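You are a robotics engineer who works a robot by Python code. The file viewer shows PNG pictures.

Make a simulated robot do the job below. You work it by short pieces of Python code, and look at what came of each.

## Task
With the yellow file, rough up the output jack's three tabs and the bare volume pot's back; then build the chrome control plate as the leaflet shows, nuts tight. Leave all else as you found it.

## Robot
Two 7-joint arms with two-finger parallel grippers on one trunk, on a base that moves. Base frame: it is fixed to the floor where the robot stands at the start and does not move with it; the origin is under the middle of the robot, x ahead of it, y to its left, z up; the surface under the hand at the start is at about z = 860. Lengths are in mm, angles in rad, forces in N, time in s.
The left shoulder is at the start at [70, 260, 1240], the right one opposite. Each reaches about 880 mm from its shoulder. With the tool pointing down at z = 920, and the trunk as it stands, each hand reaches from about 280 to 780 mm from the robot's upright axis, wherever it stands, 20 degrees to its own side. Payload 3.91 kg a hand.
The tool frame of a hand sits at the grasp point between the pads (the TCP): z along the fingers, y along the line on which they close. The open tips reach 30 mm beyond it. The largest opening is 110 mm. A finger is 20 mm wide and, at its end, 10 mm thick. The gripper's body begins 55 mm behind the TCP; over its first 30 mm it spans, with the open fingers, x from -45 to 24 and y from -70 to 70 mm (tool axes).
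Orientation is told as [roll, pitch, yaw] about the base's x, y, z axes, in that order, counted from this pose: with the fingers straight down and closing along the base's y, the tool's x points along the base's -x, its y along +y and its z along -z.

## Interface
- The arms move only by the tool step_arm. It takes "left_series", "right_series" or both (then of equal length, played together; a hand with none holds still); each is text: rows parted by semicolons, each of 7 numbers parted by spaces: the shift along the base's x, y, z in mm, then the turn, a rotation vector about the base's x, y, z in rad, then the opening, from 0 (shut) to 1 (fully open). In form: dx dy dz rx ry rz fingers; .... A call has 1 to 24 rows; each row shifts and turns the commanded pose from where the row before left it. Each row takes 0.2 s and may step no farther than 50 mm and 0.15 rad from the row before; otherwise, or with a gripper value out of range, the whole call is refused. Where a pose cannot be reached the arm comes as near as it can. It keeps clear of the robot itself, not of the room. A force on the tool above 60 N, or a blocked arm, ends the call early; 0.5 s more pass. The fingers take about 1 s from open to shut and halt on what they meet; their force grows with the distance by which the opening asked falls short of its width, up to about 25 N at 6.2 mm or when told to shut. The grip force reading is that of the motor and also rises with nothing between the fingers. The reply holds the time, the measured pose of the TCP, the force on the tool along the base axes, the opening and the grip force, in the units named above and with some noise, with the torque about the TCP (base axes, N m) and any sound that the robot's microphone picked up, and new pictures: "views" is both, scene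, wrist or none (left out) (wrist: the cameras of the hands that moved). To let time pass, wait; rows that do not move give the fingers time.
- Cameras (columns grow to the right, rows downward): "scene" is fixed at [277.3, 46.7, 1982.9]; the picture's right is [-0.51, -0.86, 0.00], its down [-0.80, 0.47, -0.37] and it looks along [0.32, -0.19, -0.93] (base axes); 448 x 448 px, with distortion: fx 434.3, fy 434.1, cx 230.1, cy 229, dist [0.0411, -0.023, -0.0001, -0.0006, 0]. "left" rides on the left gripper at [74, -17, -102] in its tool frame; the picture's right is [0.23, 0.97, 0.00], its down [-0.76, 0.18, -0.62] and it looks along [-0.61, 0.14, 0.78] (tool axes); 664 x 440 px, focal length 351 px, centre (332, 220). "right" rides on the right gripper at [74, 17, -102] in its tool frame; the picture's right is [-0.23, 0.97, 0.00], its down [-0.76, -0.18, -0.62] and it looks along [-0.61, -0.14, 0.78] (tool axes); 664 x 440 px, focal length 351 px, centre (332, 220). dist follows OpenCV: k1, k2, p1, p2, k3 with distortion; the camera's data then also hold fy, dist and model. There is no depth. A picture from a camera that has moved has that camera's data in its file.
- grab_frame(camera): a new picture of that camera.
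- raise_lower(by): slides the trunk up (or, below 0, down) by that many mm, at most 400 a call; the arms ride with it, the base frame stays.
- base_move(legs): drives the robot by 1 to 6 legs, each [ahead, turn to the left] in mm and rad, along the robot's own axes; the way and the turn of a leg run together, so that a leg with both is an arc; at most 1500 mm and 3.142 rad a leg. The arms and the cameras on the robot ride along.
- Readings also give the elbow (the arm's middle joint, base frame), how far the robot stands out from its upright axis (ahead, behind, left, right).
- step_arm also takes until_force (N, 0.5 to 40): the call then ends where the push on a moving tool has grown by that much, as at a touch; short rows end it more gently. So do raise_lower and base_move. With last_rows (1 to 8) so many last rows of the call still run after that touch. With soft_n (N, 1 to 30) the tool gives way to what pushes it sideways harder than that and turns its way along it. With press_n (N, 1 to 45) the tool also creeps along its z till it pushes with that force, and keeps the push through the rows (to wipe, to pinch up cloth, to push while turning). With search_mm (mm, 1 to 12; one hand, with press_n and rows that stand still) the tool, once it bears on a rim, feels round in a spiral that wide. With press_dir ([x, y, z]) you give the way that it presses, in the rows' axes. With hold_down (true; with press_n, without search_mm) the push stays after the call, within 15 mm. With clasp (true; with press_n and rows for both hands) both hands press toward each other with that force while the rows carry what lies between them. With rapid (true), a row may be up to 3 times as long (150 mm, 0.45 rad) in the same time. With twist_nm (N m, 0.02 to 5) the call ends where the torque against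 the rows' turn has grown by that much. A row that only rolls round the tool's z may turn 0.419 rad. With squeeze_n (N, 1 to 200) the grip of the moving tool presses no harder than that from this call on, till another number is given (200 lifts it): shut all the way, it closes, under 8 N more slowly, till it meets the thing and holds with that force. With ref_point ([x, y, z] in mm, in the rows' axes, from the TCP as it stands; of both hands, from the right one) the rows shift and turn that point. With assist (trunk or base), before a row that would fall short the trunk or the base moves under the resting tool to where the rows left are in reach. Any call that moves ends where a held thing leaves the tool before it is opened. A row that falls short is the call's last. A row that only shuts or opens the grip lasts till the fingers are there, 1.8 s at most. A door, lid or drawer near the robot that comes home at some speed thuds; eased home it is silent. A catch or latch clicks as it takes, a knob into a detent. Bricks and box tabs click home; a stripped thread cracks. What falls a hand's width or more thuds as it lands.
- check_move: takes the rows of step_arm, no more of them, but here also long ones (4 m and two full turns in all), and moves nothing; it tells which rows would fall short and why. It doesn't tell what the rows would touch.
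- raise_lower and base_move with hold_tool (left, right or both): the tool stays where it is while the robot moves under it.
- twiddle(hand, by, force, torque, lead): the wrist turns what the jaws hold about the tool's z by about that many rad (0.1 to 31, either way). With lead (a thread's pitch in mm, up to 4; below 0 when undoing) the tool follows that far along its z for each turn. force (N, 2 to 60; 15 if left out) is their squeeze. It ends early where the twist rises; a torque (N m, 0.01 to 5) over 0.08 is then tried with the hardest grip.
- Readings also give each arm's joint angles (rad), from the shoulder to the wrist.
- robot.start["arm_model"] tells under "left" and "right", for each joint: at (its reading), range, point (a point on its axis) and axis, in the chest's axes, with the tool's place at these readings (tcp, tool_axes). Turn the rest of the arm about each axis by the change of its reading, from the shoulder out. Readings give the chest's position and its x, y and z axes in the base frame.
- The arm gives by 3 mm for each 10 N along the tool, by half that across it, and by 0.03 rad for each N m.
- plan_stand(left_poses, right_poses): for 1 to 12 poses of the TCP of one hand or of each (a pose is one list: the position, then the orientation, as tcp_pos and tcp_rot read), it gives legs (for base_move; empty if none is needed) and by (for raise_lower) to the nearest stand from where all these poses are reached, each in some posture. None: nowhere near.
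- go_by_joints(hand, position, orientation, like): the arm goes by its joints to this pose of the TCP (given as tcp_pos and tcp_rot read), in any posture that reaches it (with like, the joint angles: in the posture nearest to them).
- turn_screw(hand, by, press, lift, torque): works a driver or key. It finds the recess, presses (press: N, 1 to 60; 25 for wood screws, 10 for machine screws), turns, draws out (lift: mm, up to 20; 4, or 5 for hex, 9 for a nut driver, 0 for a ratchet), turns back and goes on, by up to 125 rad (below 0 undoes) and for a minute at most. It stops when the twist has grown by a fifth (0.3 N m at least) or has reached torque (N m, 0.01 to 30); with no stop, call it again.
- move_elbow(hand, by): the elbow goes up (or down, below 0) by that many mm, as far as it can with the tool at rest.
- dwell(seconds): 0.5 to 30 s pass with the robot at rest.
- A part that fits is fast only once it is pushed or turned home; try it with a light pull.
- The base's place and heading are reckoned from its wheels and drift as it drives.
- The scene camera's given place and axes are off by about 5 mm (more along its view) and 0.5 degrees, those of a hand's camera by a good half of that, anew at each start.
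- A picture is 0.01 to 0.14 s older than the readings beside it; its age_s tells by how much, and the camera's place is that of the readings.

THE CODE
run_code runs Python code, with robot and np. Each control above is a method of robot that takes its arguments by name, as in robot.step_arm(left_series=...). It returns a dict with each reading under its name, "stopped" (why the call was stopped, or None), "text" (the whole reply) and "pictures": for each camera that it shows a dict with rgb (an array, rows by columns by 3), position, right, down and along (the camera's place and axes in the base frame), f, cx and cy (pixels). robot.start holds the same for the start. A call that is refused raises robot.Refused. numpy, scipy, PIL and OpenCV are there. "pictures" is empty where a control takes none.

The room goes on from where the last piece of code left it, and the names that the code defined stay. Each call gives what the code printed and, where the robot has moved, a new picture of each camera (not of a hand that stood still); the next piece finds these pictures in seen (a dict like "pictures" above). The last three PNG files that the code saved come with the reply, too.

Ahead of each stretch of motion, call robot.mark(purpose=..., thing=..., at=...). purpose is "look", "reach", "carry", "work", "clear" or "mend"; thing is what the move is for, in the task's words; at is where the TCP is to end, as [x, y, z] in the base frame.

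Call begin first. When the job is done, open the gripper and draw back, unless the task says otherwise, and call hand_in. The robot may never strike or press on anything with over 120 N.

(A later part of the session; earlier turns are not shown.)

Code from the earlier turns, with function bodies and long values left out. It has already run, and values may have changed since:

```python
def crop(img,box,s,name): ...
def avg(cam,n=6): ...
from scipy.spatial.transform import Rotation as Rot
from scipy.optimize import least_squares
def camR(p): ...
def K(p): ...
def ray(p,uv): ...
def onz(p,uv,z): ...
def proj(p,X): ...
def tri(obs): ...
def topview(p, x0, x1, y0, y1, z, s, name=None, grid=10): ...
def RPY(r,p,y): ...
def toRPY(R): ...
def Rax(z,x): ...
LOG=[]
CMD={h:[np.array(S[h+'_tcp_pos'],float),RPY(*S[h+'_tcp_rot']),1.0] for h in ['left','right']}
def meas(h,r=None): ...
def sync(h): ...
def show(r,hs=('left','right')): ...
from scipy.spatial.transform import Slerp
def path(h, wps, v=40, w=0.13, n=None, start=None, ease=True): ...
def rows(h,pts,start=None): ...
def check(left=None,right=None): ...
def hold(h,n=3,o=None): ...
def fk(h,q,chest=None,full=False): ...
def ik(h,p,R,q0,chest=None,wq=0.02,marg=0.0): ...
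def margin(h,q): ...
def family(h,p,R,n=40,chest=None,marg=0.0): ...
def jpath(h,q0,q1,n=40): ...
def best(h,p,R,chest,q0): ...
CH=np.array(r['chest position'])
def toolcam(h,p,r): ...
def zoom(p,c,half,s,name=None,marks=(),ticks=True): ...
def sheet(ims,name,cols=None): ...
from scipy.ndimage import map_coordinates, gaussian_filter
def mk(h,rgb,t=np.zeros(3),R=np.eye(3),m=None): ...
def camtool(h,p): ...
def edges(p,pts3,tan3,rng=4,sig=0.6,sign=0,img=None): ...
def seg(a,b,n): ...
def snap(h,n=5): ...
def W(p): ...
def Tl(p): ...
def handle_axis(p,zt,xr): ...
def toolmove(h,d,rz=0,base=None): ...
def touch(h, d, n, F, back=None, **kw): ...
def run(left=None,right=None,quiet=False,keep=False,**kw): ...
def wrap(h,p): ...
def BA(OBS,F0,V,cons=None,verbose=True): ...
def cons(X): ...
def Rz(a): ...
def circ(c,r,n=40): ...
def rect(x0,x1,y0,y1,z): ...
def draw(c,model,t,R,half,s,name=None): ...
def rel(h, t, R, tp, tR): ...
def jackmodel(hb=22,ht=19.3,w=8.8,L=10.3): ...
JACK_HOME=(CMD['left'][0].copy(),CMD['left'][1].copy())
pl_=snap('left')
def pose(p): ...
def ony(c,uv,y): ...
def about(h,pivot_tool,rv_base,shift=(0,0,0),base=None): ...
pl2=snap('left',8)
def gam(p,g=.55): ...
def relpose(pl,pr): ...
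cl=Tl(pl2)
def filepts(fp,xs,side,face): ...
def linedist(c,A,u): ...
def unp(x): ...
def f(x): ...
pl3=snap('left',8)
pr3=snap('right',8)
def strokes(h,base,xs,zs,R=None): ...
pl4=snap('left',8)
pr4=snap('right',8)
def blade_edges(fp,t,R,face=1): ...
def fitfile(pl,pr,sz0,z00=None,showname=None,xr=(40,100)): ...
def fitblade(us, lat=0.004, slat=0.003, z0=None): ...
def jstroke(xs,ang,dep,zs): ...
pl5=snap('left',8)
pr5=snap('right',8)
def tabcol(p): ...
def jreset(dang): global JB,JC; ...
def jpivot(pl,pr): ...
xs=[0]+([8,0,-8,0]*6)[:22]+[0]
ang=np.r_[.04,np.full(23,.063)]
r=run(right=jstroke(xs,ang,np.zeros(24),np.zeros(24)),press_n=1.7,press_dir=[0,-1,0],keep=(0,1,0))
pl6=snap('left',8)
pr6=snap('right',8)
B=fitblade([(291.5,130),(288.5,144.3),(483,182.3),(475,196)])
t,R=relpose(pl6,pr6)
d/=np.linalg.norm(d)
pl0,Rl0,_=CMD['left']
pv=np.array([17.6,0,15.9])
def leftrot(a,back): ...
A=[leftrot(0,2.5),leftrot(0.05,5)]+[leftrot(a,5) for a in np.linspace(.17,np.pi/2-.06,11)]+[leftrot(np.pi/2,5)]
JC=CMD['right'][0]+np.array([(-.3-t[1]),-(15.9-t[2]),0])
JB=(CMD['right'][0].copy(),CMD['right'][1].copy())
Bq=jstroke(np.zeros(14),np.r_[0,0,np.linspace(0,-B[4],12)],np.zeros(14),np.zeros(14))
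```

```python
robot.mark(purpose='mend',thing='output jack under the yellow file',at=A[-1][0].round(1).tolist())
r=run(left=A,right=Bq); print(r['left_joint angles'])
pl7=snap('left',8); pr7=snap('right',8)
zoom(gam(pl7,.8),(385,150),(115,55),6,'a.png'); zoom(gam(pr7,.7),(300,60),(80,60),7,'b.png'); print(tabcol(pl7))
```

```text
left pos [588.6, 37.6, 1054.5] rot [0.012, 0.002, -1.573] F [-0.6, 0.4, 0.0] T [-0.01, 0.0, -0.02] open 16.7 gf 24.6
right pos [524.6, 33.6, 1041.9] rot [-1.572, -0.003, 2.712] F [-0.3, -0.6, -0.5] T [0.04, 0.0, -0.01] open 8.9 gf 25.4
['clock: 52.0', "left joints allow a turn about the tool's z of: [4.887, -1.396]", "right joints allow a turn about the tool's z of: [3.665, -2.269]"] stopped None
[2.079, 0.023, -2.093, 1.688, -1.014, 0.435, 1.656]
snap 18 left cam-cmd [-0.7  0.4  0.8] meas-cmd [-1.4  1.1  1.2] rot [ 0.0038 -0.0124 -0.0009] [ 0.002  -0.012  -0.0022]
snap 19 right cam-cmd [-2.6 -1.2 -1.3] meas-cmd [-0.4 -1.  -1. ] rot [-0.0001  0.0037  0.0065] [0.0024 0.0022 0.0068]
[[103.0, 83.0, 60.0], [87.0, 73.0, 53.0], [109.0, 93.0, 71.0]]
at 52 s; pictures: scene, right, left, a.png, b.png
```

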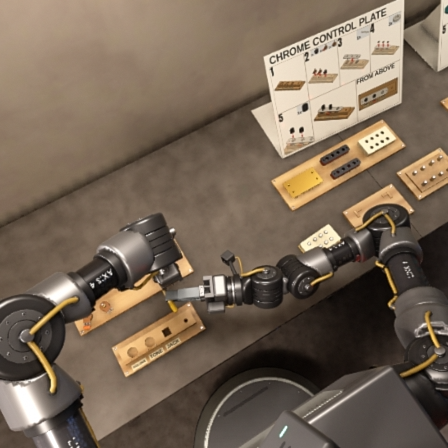

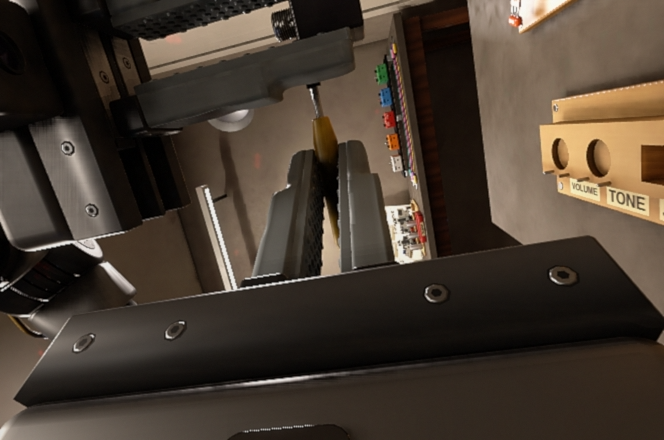

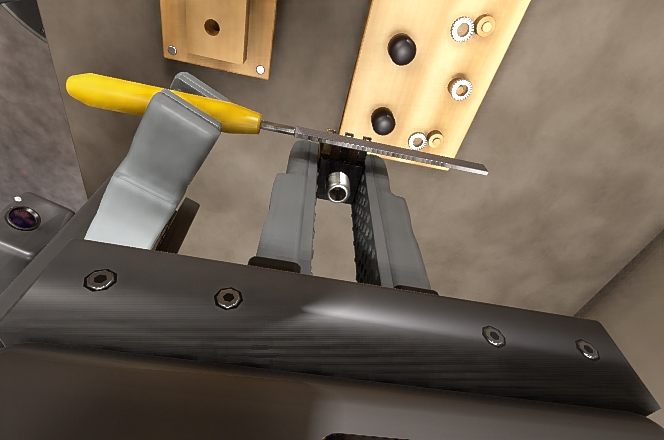

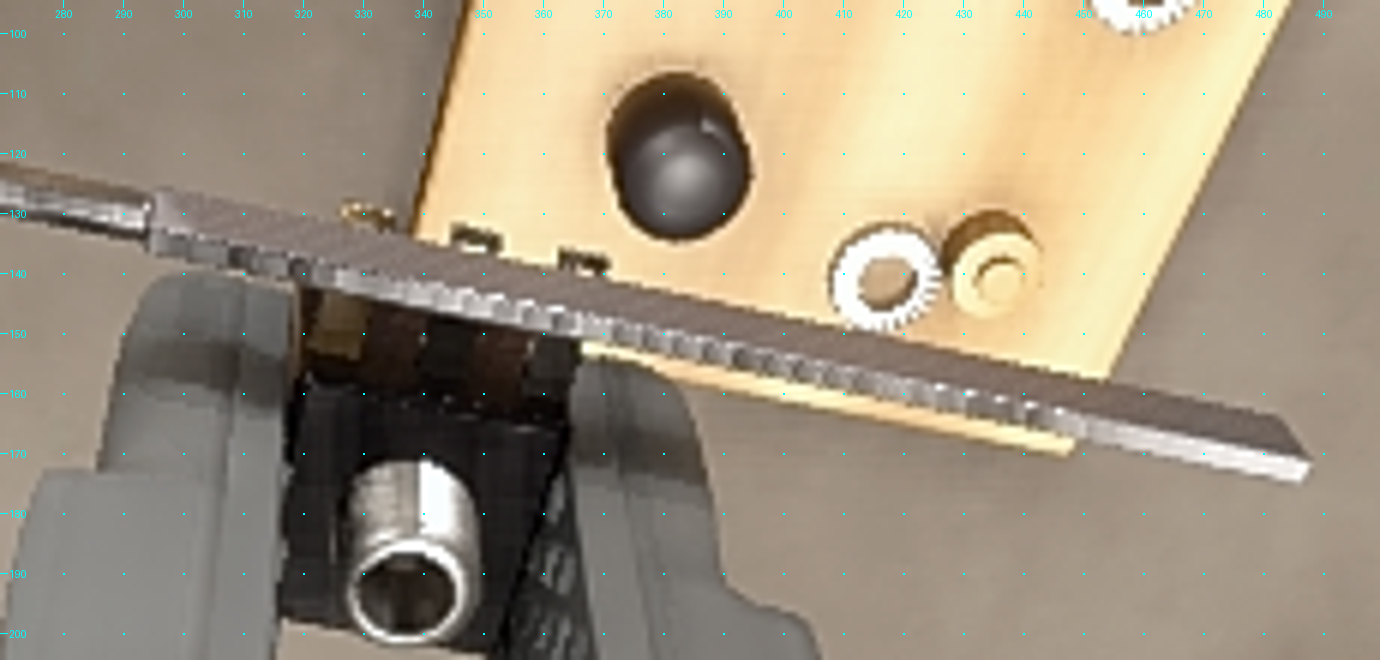

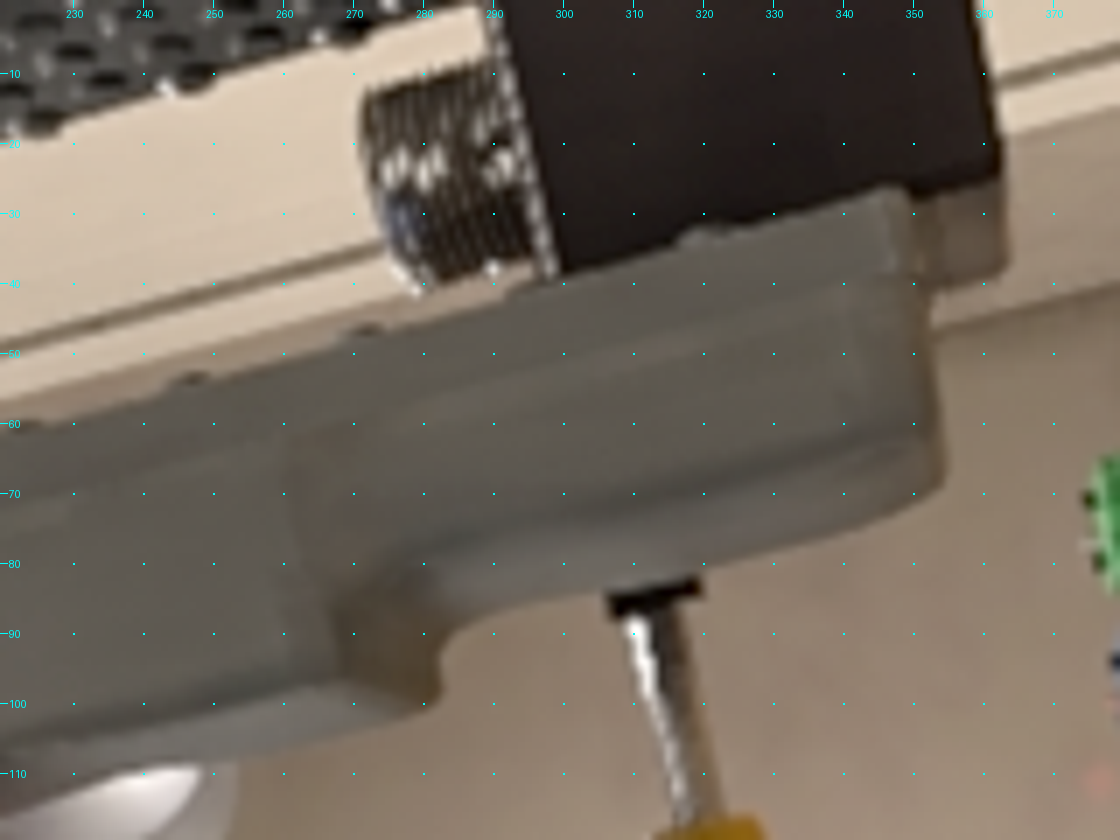

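```python
def fitedge(us,zs=0.0,szs=.004):
    def pts(x):
        a=x[:3]; d=np.array([x[3],1,x[4]]);d/=np.linalg.norm(d); b=a+71.3*d; w=np.array([0,0,2.82]); o=np.array([.75,0,0])
        return np.array([a+w+o,a-w+o,b+w+o,b-w+o]),a,d
    f=lambda x:np.r_[((proj(cl,pts(x)[0])-us)/.5).ravel(),(x[4]-zs)/szs]
    s=least_squares(f,[18,-20,11,0,0],x_scale=[1,1,1,.01,.01]); sd=np.sqrt(np.diag(np.linalg.inv(s.jac.T@s.jac)))
    _,a,d=pts(s.x); print(s.x.round(3),sd.round(3),s.fun.round(1),'at y=0',(a-d*a[1]/d[1]).round(2)); return s.x
t,R=relpose(pl7,pr7); print(t.round(1),R.round(3)); print('file dir in left',R@[.906,.003,.423])
E=fitedge([(296,126),(294.5,133),(482,163.5),(488,171.5)],zs=(R@[.906,.003,.423])[2])
print(fitedge([(296,126),(294.5,133),(482,163.5),(488,171.5)],szs=1))
```

```text
[ -3.8 -65.6  11.8] [[-0.415 -0.002  0.91 ]
 [ 0.91  -0.015  0.415]
 [ 0.013  1.     0.008]]
file dir in left [0.00865182 0.9996837  0.01821108]
[ 21.409 -19.225  11.224   0.007   0.018] [0.23  0.118 0.419 0.003 0.004] [-0.2  0.1  0.1 -0.1  0.8  0.4 -0.8 -0.3  0. ] at y=0 [21.55  0.   11.57]
[ 22.563 -19.209   8.71   -0.008   0.052] [ 4.899  0.134 10.676  0.064  0.139] [-0.2 -0.1  0.1  0.1  0.8  0.4 -0.8 -0.3  0.1] at y=0 [22.4   0.    9.71]
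[ 22.56284517 -19.20890185   8.70966479  -0.00833253   0.05201414]
at 52 s; pictures: none, as the robot has not moved
```

```python
JC=CMD['right'][0]+np.array([65.3,25.3,0]); JB=(CMD['right'][0].copy(),CMD['right'][1].copy())
def estroke(xs,pitch,ys,zs):
    o=[]
    for x,a_,y,z in zip(xs,pitch,ys,zs):
        Q=Rot.from_rotvec([0,a_,0]).as_matrix(); o.append((JC+Q@(JB[0]+[x,0,0]-JC)+[0,y,z],Q@JB[1],0))
    return o
robot.mark(purpose='work',thing="output jack's three tabs",at=(JB[0]+[0,-4.5,-3]).round(1).tolist())
r=run(right=estroke([0,0,0],[.007,.012,.012],[-2.5,-4.5,-4.5],[0,0,-2]),quiet=True)
xs=[0,0,0,7]+[-1.5,-10,-1.5,7]*4+[-1.5,-10,-1.5,0]
r=run(right=estroke(xs,np.full(24,.012),np.full(24,-4.5),np.full(24,-2)),press_n=3,press_dir=[0,0,-1],keep=(0,0,1))
print(r['left_force'],r['left_ft_torque'],CMD['right'][0]-JB[0])
pl8=snap('left',8); pr8=snap('right',8)
zoom(gam(pl8,.8),(385,150),(115,55),6,'a.png'); sheet([zoom(gam(q,.6),(345,145),(36,24),12) for q in (pl7,pl8)],'c.png',1)
```

```text
right pos [523.4, 30.5, 1040.0] rot [-1.57, -0.006, 2.709] F [-0.8, 0.0, 2.8] T [0.06, -0.21, 0.04] open 9.0 gf 25.0
['clock: 58.0', "right joints allow a turn about the tool's z of: [3.665, -2.269]"] stopped None
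[1.5, -0.9, -3.4] [-0.04, 0.03, 0.01] [ 0.00470154 -4.5        -2.9       ]
snap 20 left cam-cmd [-0.8  0.7 -0.2] meas-cmd [-0.7 -0.7 -0.3] rot [-0.0023 -0.0082 -0.0009] [-0.003  -0.008  -0.0022]
snap 21 right cam-cmd [-1.8 -1.  -1.2] meas-cmd [-1.6  0.4  0. ] rot [ 0.001  -0.0087  0.0049] [ 0.0018 -0.0062  0.0037]
at 58 s; pictures: scene, right, a.png, c.png
```

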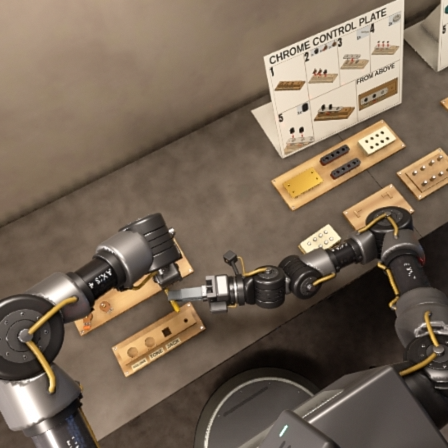

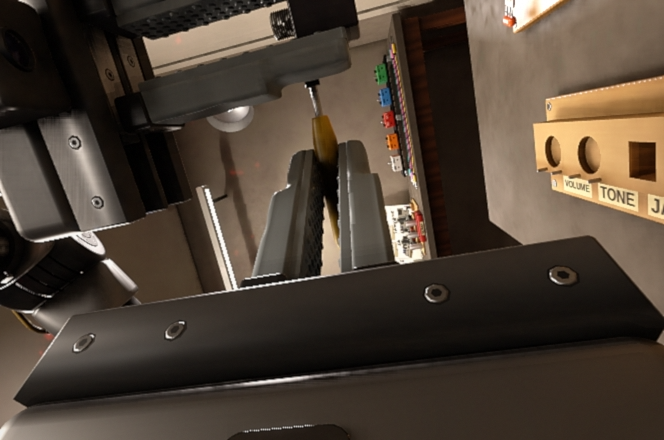

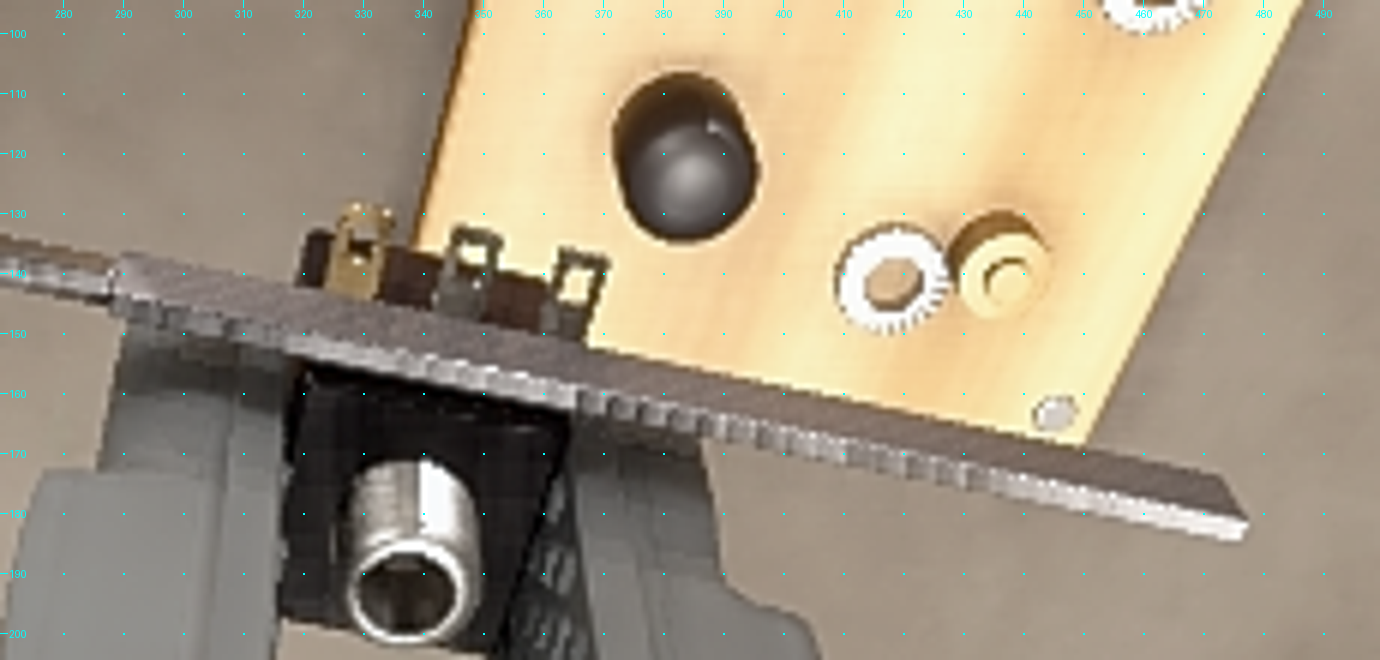

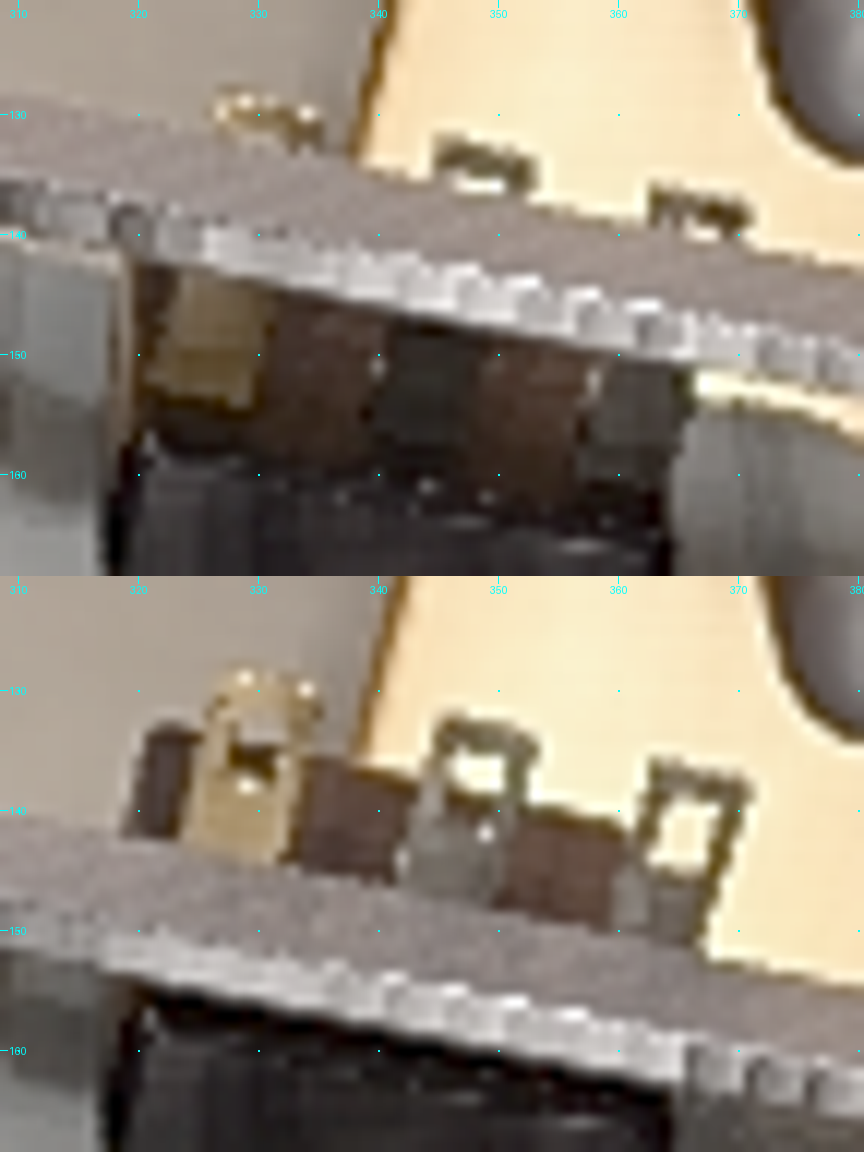

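```python
def fitedge2(us,lat,slat=.003):
    def pts(x):
        a=x[:3]; d=np.array([x[3],1,x[4]]);d/=np.linalg.norm(d); b=a+71.3*d; w=np.array([0,0,2.82]); o=np.array([.75,0,0])
        return np.array([a+w+o,a-w+o,b+w+o,b-w+o]),a,d
    f=lambda x:np.r_[((proj(cl,pts(x)[0])-us)/.5).ravel(),(x[3]-lat)/slat]
    s=least_squares(f,[18,-20,11,0,0],x_scale=[1,1,1,.01,.01]); sd=np.sqrt(np.diag(np.linalg.inv(s.jac.T@s.jac)))
    _,a,d=pts(s.x); print(s.x.round(3),sd.round(3),s.fun.round(1),'at y=0',(a-d*a[1]/d[1]).round(2)); return s.x
fitedge2([(290,136.5),(288,143.5),(472,174),(477.5,182)],.007)
t,R=relpose(pl8,pr8); print('file dir in left',R@[.906,.003,.423])
sheet([zoom(gam(q,.6),(315,100),(20,30),14) for q in (pr7,pr8)],'a.png')
print(LOG[-1]['text'])
```

```text
[ 16.331 -20.745  12.737   0.007  -0.002] [0.275 0.12  0.617 0.003 0.008] [-0.5 -0.1  0.5  0.1  0.8  0.2 -0.7 -0.2  0. ] at y=0 [16.48  0.   12.7 ]
file dir in left [0.00638225 0.99974486 0.01560388]
clock: 58.0
left_tcp_pos: [589.3, 35.8, 1053.0]
left_tcp_rot: [0.008, -0.003, -1.573]
left_force: [1.5, -0.9, -3.4]
left_ft_torque: [-0.04, 0.03, 0.01]
left_opening: 16.7
left_gripper_force: 24.9
left_joint angles: [2.073, 0.026, -2.093, 1.689, -1.011, 0.433, 1.655]
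left_elbow: [489.2, 241.3, 1410.6]
right_tcp_pos: [523.4, 30.5, 1040.0]
right_tcp_rot: [-1.57, -0.006, 2.709]
right_force: [-0.8, 0.0, 2.8]
right_ft_torque: [0.06, -0.21, 0.04]
right_opening: 9.0
right_gripper_force: 25.0
right_joint angles: [0.899, 0.604, -1.555, 2.192, 0.264, -0.349, -0.71]
right_elbow: [410.3, -449.8, 1036.4]
right joints allow a turn about the tool's z of: [3.665, -2.269]
trunk travel left (down, up): [-752.0, 188.0]
robot x, y, heading: [79.3, 0.9, -0.004]
stands out: [564.0, 284.0, 330.0, 513.0]
chest position: [80.9, 0.3, 1241.3]
chest axes: [[1.0, -0.0008, -0.0005], [0.0008, 1.0, 0.0001], [0.0005, -0.0001, 1.0]]
at 58 s; pictures: a.png
```

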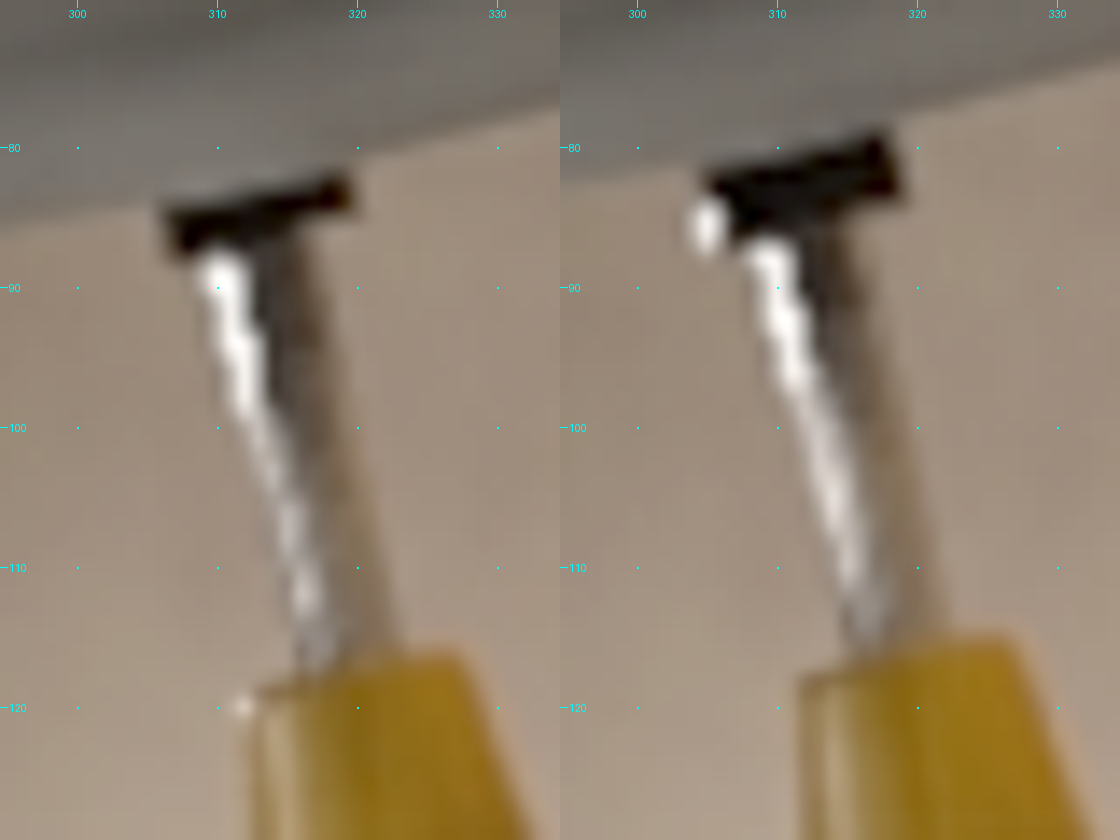

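```python
z0=CMD['right'][0][2]-estroke([0],[.012],[-4.5],[0])[0][0][2]
xs=[3.5,7]+[-4,-15,-4,7]*5+[0,-5]
robot.mark(purpose='work',thing="output jack's three tabs",at=CMD['right'][0].round(1).tolist())
r=run(right=estroke(xs,np.r_[.025,np.full(23,.04)],np.full(24,-4.0),np.full(24,z0+.2)),press_n=3,press_dir=[0,0,-1],keep=(0,0,1))
print(r['left_force'],r['left_ft_torque'],CMD['right'][0]-JB[0])
pl9=snap('left',8); pr9=snap('right',8)
zoom(gam(pl9,.8),(375,150),(115,55),6,'a.png'); sheet([zoom(gam(q,.6),(345,145),(36,24),12) for q in (pl8,pl9)],'c.png',1)
```

```text
right pos [518.5, 29.8, 1041.0] rot [-1.559, -0.031, 2.707] F [0.5, -0.1, 2.4] T [0.06, -0.24, -0.05] open 9.0 gf 25.2
['clock: 63.2', "right joints allow a turn about the tool's z of: [3.665, -2.269]"] stopped None
[-0.8, 0.6, -2.8] [-0.05, 0.06, 0.03] [-4.9437675 -4.        -1.9      ]
snap 22 left cam-cmd [-2.  -1.1 -0.2] meas-cmd [-2.5 -0.2 -0.7] rot [-0.002  -0.0062 -0.002 ] [-0.003  -0.007  -0.0022]
snap 23 right cam-cmd [-1.9 -2.4 -0.3] meas-cmd [-1.6 -0.8  0. ] rot [ 0.0034 -0.0049  0.0008] [ 0.0024 -0.0069  0.0019]
at 63 s; pictures: scene, right, a.png, c.png
```

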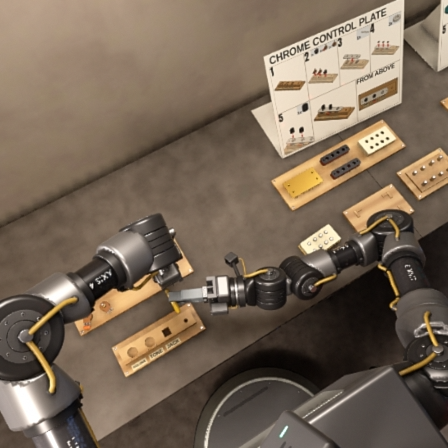

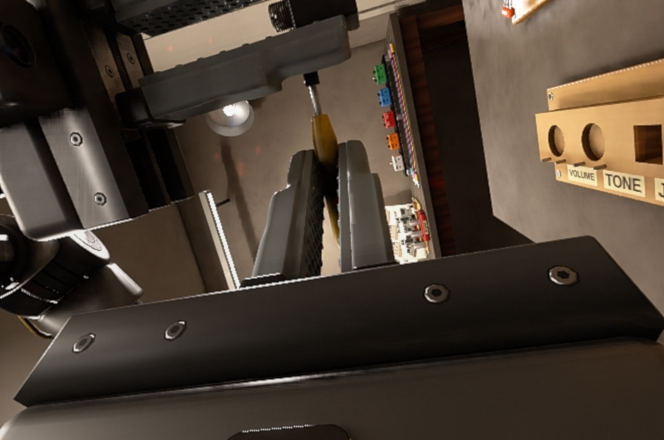

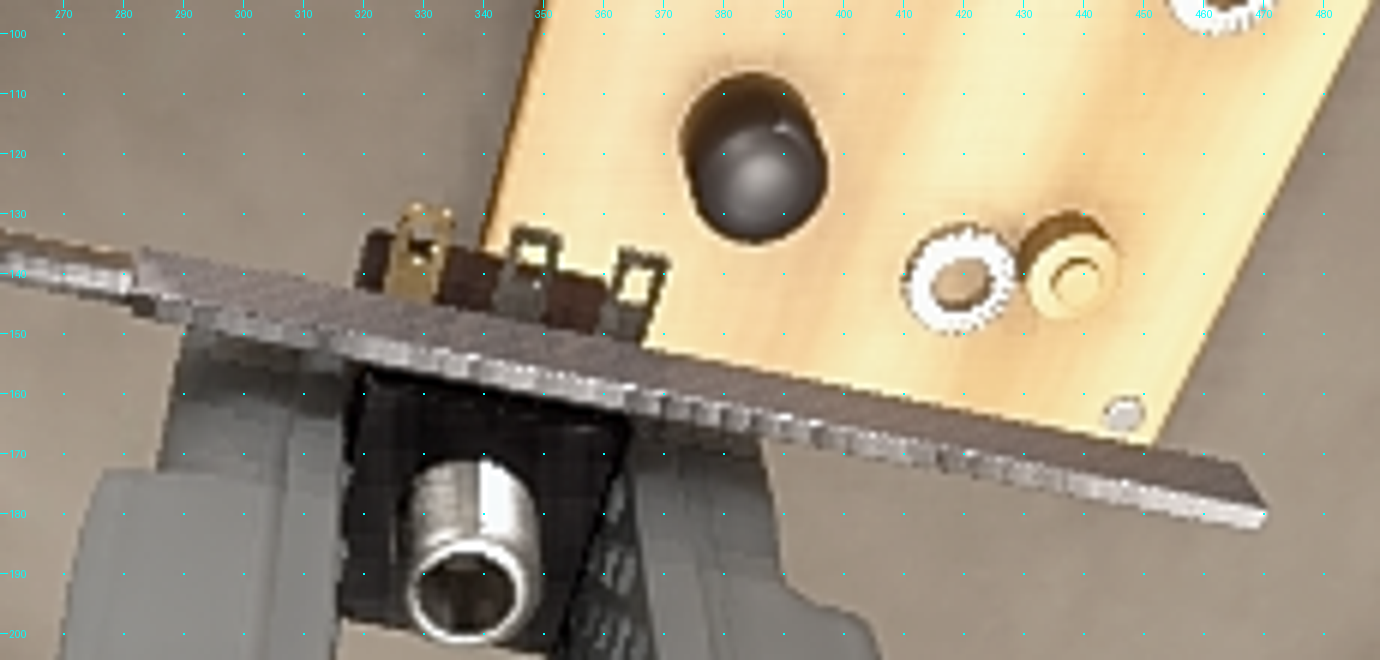

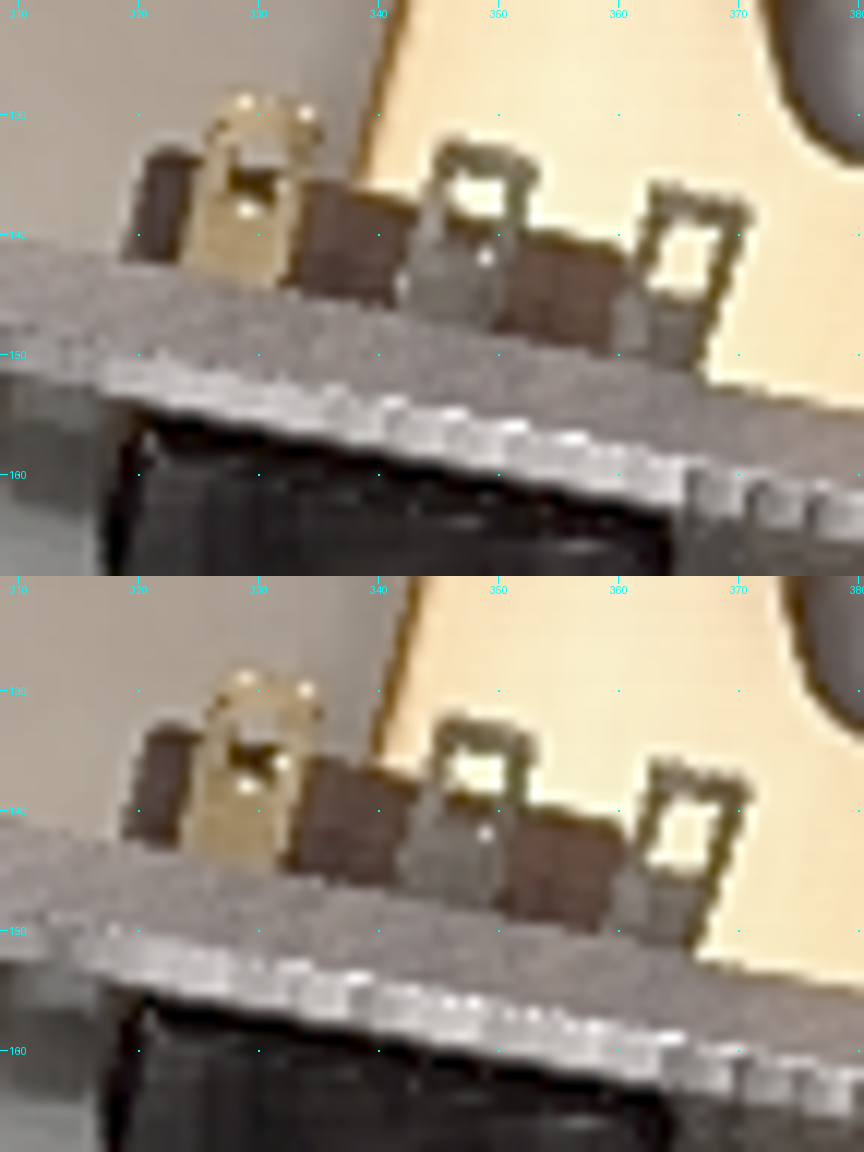

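```python
dr=np.array([.906,0,.423]); nr=np.array([-.423,0,.906])
def handover(G,yaw):
    Rr=Rz(yaw)@Rax((0,1,0),(0,0,1)); d=Rr@dr; n=Rr@nr
    pr=np.array(G,float)-Rr@[3,0,27]
    tip=np.array(G,float)+d*102
    Rl=Rax(-d,Rz(yaw)@[-1,0,0]); pl=tip+d*3
    Rl2=Rl@Rz(np.pi/2)
    return pr,Rr,pl,Rl,Rl2
for G,yaw in [((470,-20,1020),-.3),((470,-20,1020),-.6),((520,0,1020),-.4),((560,40,1020),-.4),((520,0,1000),-.55)]:
    pr,Rr,pl,Rl,Rl2=handover(G,yaw)
    a=best('right',pr,Rr,CH,[1.0,.6,-1.5,2.0,.2,0,-2.1]); b=best('left',pl,Rl,CH,[1.9,.3,-2,1.7,-.7,.5,2.7]); c=best('left',pl,Rl2,CH,[1.9,.3,-2,1.7,-.7,.5,1.2])
    print(G,yaw,pl.round(0),[(x[0],None if x[1] is None else x[1].round(2)) for x in (a,b,c)])
for y in (-160,-130):
    print(best('left',(465,y,892),RPY(0,0,.35-np.pi),CH,[1.7,-.2,-2.0,1.5,-1.1,.1,.5]))
```

```text
(470, -20, 1020) -0.3 [ 483.   22. 1115.] [(0.2, array([ 0.83,  0.87, -1.6 ,  2.31,  0.23, -0.09, -2.33])), (-1, None), (0.4, array([ 2.09,  0.35, -1.87,  2.11, -0.75,  0.38,  1.62]))]
(470, -20, 1020) -0.6 [ 495.   17. 1115.] [(0.0, array([ 0.56,  0.77, -1.52,  2.44,  0.5 , -0.41, -2.68])), (0.2, array([ 1.99,  0.31, -1.75,  1.95, -0.94,  0.54,  2.8 ])), (0.4, array([ 2.09,  0.29, -1.9 ,  1.96, -0.76,  0.57,  1.27]))]
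(520, 0, 1020) -0.4 [ 537.   41. 1115.] [(0.3, array([ 1.17,  0.71, -2.05,  2.21,  0.62, -0.19, -2.27])), (0.2, array([ 1.83,  0.38, -1.53,  1.87, -1.21,  0.45,  2.8 ])), (0.4, array([ 2.08,  0.36, -1.93,  1.9 , -0.79,  0.54,  1.34]))]
(560, 40, 1020) -0.4 [ 577.   81. 1115.] [(0.4, array([ 0.91,  0.64, -1.55,  2.07,  0.23, -0.18, -2.23])), (0.3, array([ 2.02,  0.42, -1.9 ,  1.77, -0.93,  0.61,  2.7 ])), (0.4, array([ 2.09,  0.4 , -2.01,  1.79, -0.81,  0.63,  1.17]))]
(520, 0, 1000) -0.55 [ 543.   38. 1095.] [(0.2, array([ 0.71,  0.72, -1.55,  2.24,  0.41, -0.3 , -2.47])), (0.3, array([ 2.01,  0.32, -1.92,  1.83, -0.85,  0.58,  2.7 ])), (0.4, array([ 2.05,  0.31, -1.98,  1.83, -0.77,  0.59,  1.15]))]
(-1, None)
(0.0, array([ 1.62923338, -0.40092568, -1.96110646,  1.47644346, -1.16360193,  0.09154705,  0.66487703]))
at 63 s; pictures: none, as the robot has not moved
```

```python
from scipy.spatial import cKDTree
def boxpts(x0,x1,y0,y1,z0,z1,s=6):
    g=[np.linspace(a,b,max(2,int((b-a)/s)+1)) for a,b in ((x0,x1),(y0,y1),(z0,z1))]
    P=np.stack(np.meshgrid(*g,indexing='ij'),-1).reshape(-1,3)
    return P[(np.isclose(P,[x0,y0,z0])|np.isclose(P,[x1,y1,z1])).any(1)]
def handpts(h,op,extra=None):
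    o=op/2; cy=-17 if h=='left' else 17
    L=[boxpts(-10,10,o,o+10,10,30,4),boxpts(-10,10,-o-10,-o,10,30,4),boxpts(-11,11,o,o+17,-55,10),boxpts(-11,11,-o-17,-o,-55,10),boxpts(-45,24,-70,70,-85,-55,8),boxpts(-50,45,-50,50,-230,-85,12),boxpts(30,98,cy-25,cy+25,-135,-85,8)]
    if extra is not None: L.append(extra)
    return np.vstack(L)
def filecloud(pivot=(3,0,27),d=dr): return np.array(pivot)+np.linspace(-42,102,40)[:,None]*np.array(d)
def clear(A,Bq,opl,opr,exl=None,exr=None):
    N=max(len(A),len(Bq)); A=list(A)+[A[-1]]*(N-len(A)); Bq=list(Bq)+[Bq[-1]]*(N-len(Bq))
    Lp=handpts('left',opl,exl); Rp=handpts('right',opr,exr); T=cKDTree(Lp); out=[];zs=[]
    for a,b in zip(A,Bq):
        w=Rp@b[1].T+b[0]; out.append(int(T.query((w-a[0])@a[1])[0].min())); zs.append((int((Lp@a[1].T+a[0])[:,2].min()),int(w[:,2].min())))
    print('gap',out,'lowest',np.min(zs,0))
HG,HY=(520,-10,1020),-.45
pr,Rr,plh,Rl,Rl2=handover(HG,HY)
p,R,_=CMD['right']; q,Q,_=CMD['left']
Bq=[(p+[0,0,2.5],R,0),(p+[-6,0,4],R,0),(p+[-25,0,4],R,0),(p+[-50,0,4],R,0)]
Bq+=path('right',[(p+[-70,-25,2],Slerp([0,1],Rot.from_matrix([R,Rr]))(.25).as_matrix(),0),(pr,Rr,0)],n=13,start=Bq[-1])
A=[(q,Q,0),(q+[3,0,0],Q,0),(q+[14,0,0],Q,0),(q+[30,2,0],Q,0)]
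jh=JACK_HOME[0]
A+=path('left',[(np.array([632,105,1010.]),RPY(0,0,-.9),0),(jh+[0,0,30],JACK_HOME[1],0),(jh+[0,0,5],JACK_HOME[1],0)],n=16,start=A[-1])
clear(A,Bq,17,9,exr=filecloud()); check(left=A,right=Bq+[Bq[-1]]*(len(A)-len(Bq))); print(len(A),len(Bq))
```

```text
gap [6, 6, 6, 9, 14, 26, 26, 14, 24, 37, 49, 61, 71, 78, 82, 83, 79, 77, 76, 76] lowest [881 957]
every row is in reach
20 17
at 63 s; pictures: scene
```

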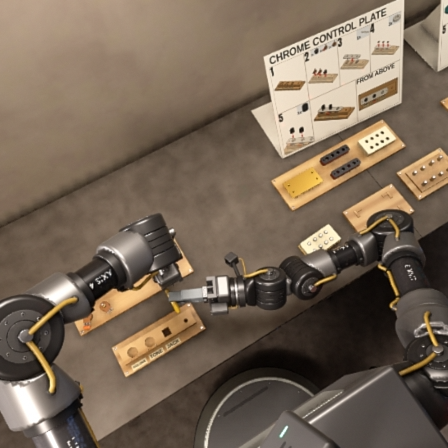

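```python
Bq=Bq[:4]+path('right',[(p+[-80,-40,0],Slerp([0,1],Rot.from_matrix([R,Rr]))(.12).as_matrix(),0),(pr,Rr,0)],n=15,start=Bq[3])
clear(A,Bq,17,9,exr=filecloud())
robot.mark(purpose='mend',thing='output jack and yellow file',at=jh.round(1).tolist())
r=run(left=A,right=Bq)
p_,R_,_=CMD['left']
r=run(left=[(p_+[0,0,-1.2*(i+1)],R_,0) for i in range(8)],until_force=2.5,keep=(0,0,1))
p=snap('left')
```

```text
gap [6, 6, 6, 9, 20, 47, 37, 32, 38, 50, 61, 69, 77, 84, 89, 93, 87, 80, 76, 76] lowest [881 948]
left pos [627.6, 134.8, 911.1] rot [0.0, -0.003, -0.175] F [0.1, 0.2, 0.1] T [0.01, 0.0, 0.02] open 16.7 gf 25.3
right pos [506.9, -34.2, 1016.0] rot [0.581, 1.567, -1.443] F [-0.3, 0.3, -0.3] T [-0.01, 0.01, 0.03] open 8.9 gf 25.0
['clock: 67.6', "left joints allow a turn about the tool's z of: [5.934, -0.349]", "right joints allow a turn about the tool's z of: [5.236, -0.524]"] stopped None
left pos [628.1, 135.6, 904.7] rot [0.0, -0.005, -0.177] F [-0.3, 0.1, 1.3] T [0.01, 0.03, 0.0] open 16.7 gf 25.2
['clock: 69.6', "left joints allow a turn about the tool's z of: [5.934, -0.349]", "stopped in row 7 (left hand): the force on the tool changed by as much as was asked; the commanded pose now lies on the row's line, as far along as the tool got"] stopped stopped in row 7 (left hand): the force on the tool changed by as much as was asked; the commanded pose now lies on the row's line, as far along as the tool got
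snap 24 left cam-cmd [0.2 1.3 1.1] meas-cmd [-1.9  0.4  0. ] rot [ 0.0016 -0.0011 -0.0049] [ 0.0039 -0.0051 -0.0053]
at 70 s; pictures: scene, right, left
```

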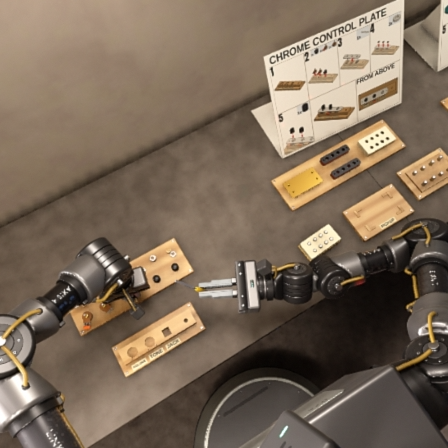

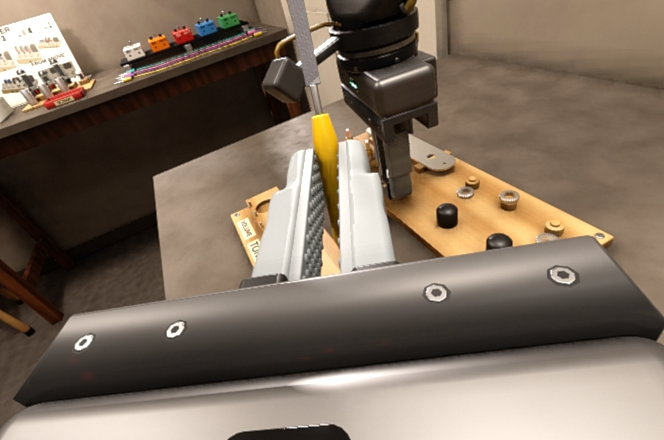

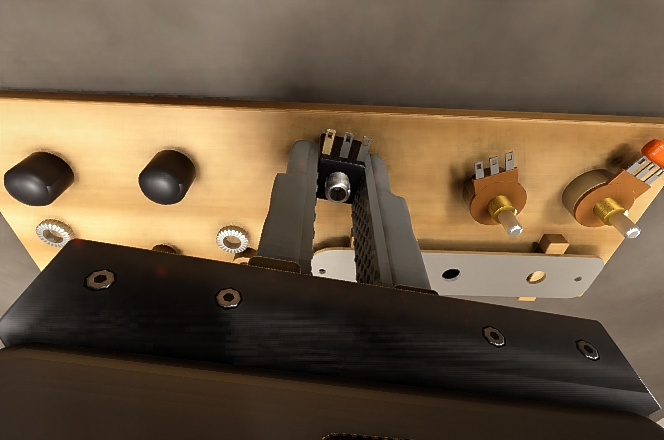

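```python
JACK_HOME2=(CMD['left'][0].copy(),CMD['left'][1].copy())
p_,R_,_=CMD['left']; dfile=Rr@dr
pre=plh+dfile*42
A=[(p_,R_,.29),(p_,R_,.29)]
A+=path('left',[(p_+[0,0,45],R_,.29),(np.array([600,110,1100.]),Slerp([0,1],Rot.from_matrix([R_,Rl]))(.6).as_matrix(),.27),(pre,Rl,.25)],v=38,start=A[-1])
clear(A,[CMD['right']],30,9,exr=filecloud()); check(left=A)
robot.mark(purpose='mend',thing='yellow file',at=pre.round(1).tolist())
r=run(left=A); print(r['left_joint angles'])
ph=snap('left'); phr=snap('right')
t,R=relpose(ph,phr); print(t,R.round(3))
fc=np.array([3,0,27])+np.array([-42,19,31,102])[:,None]*dr
zoom(ph,(340,110),(110,100),5,'a.png',marks=list(proj(cl,fc@R.T+t)))
```

```text
gap [76, 76, 76, 76, 79, 66, 58, 66, 56, 29, 15, 21] lowest [874 967]
every row is in reach
left pos [544.1, 44.7, 1153.6] rot [-0.43, 0.0, -0.453] F [-1.5, 1.2, 0.1] T [-0.02, 0.03, -0.01] open 27.9 gf 0.0
['clock: 72.9', "left joints allow a turn about the tool's z of: [6.109, -0.175]"] stopped None
[2.012, 0.377, -1.714, 1.826, -1.054, 0.607, 2.77]
snap 25 left cam-cmd [-2.1 -0.4  0.7] meas-cmd [-2.9 -1.3  0.4] rot [ 0.0068  0.0002 -0.0041] [ 0.0061 -0.003  -0.003 ]
snap 26 right cam-cmd [-2.6 -2.  -1.5] meas-cmd [-1.7  0.2 -1. ] rot [-0.0021 -0.0003 -0.0035] [-0.0028  0.0004 -0.0012]
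[ -0.91109948 -23.35010739 162.56107978] [[ 0.003 -1.     0.001]
 [-0.415 -0.     0.91 ]
 [-0.91  -0.003 -0.415]]
at 73 s; pictures: scene, left, a.png
```

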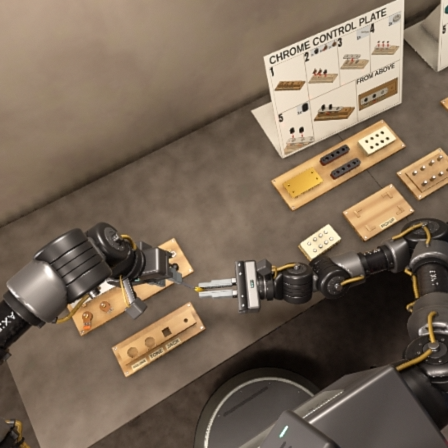

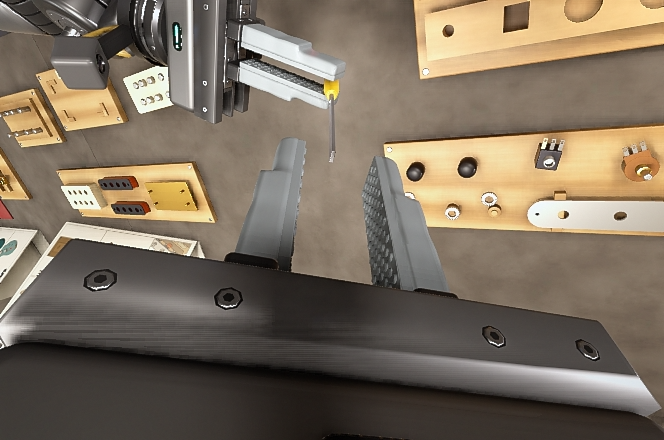

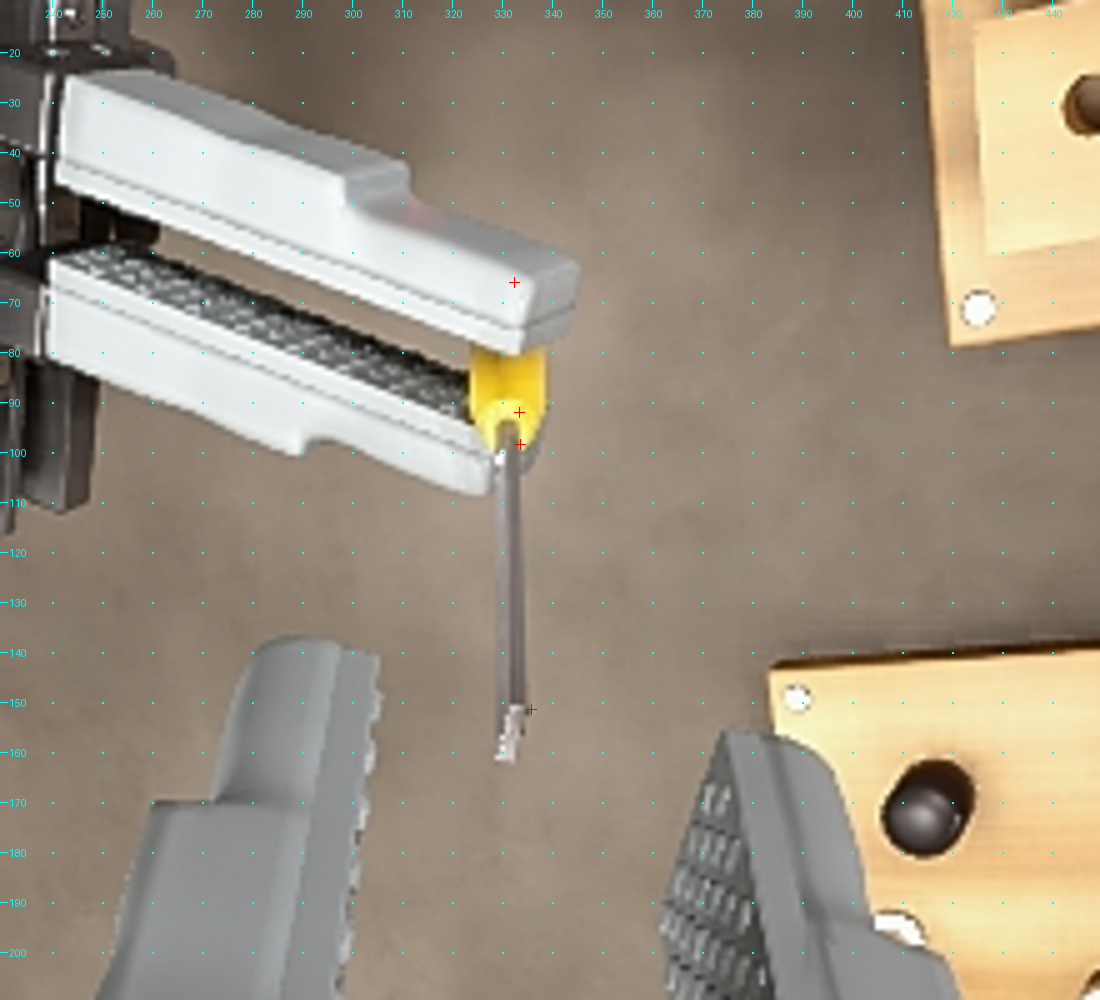

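```python
fl=fc@R.T+t
a1=onz(cl,(331.5,156.3),fl[3,2]); a0=onz(cl,(331,94),fl[1,2]); print(fl.round(1),a1.round(1),a0.round(1))
mid=a1+(a0-a1)*15/83
pc,Rc=toolmove('left',(mid[0],mid[1],a1[2]-3))
robot.mark(purpose='mend',thing='yellow file',at=pc.round(1).tolist())
r=run(left=path('left',[(toolmove('left',(mid[0],mid[1],14))[0],Rc,.2),(pc,Rc,.13)],v=14))
ph2=snap('left')
zoom(ph2,(340,150),(60,80),6,'a.png',marks=[proj(cl,[[0,0,3],[0,0,30],[0,0,120]])])
```

```text
[[ -1.   -0.4 190.6]
 [ -0.8   0.1 129.6]
 [ -0.8   0.2 117.6]
 [ -0.6   0.8  46.6]] [-3.5 -0.6 46.6] [ -2.4  -1.1 129.6]
left pos [538.9, 28.0, 1115.7] rot [-0.43, 0.005, -0.455] F [-0.5, 0.1, -0.2] T [0.02, -0.01, 0.01] open 13.9 gf 0.0
['clock: 74.4', "left joints allow a turn about the tool's z of: [6.109, -0.175]"] stopped None
snap 27 left cam-cmd [0.9 1.4 2.7] meas-cmd [-2.8  0.6  1.8] rot [ 0.0085  0.0007 -0.0034] [ 0.0083  0.0015 -0.005 ]
at 74 s; pictures: scene, left, a.png
```

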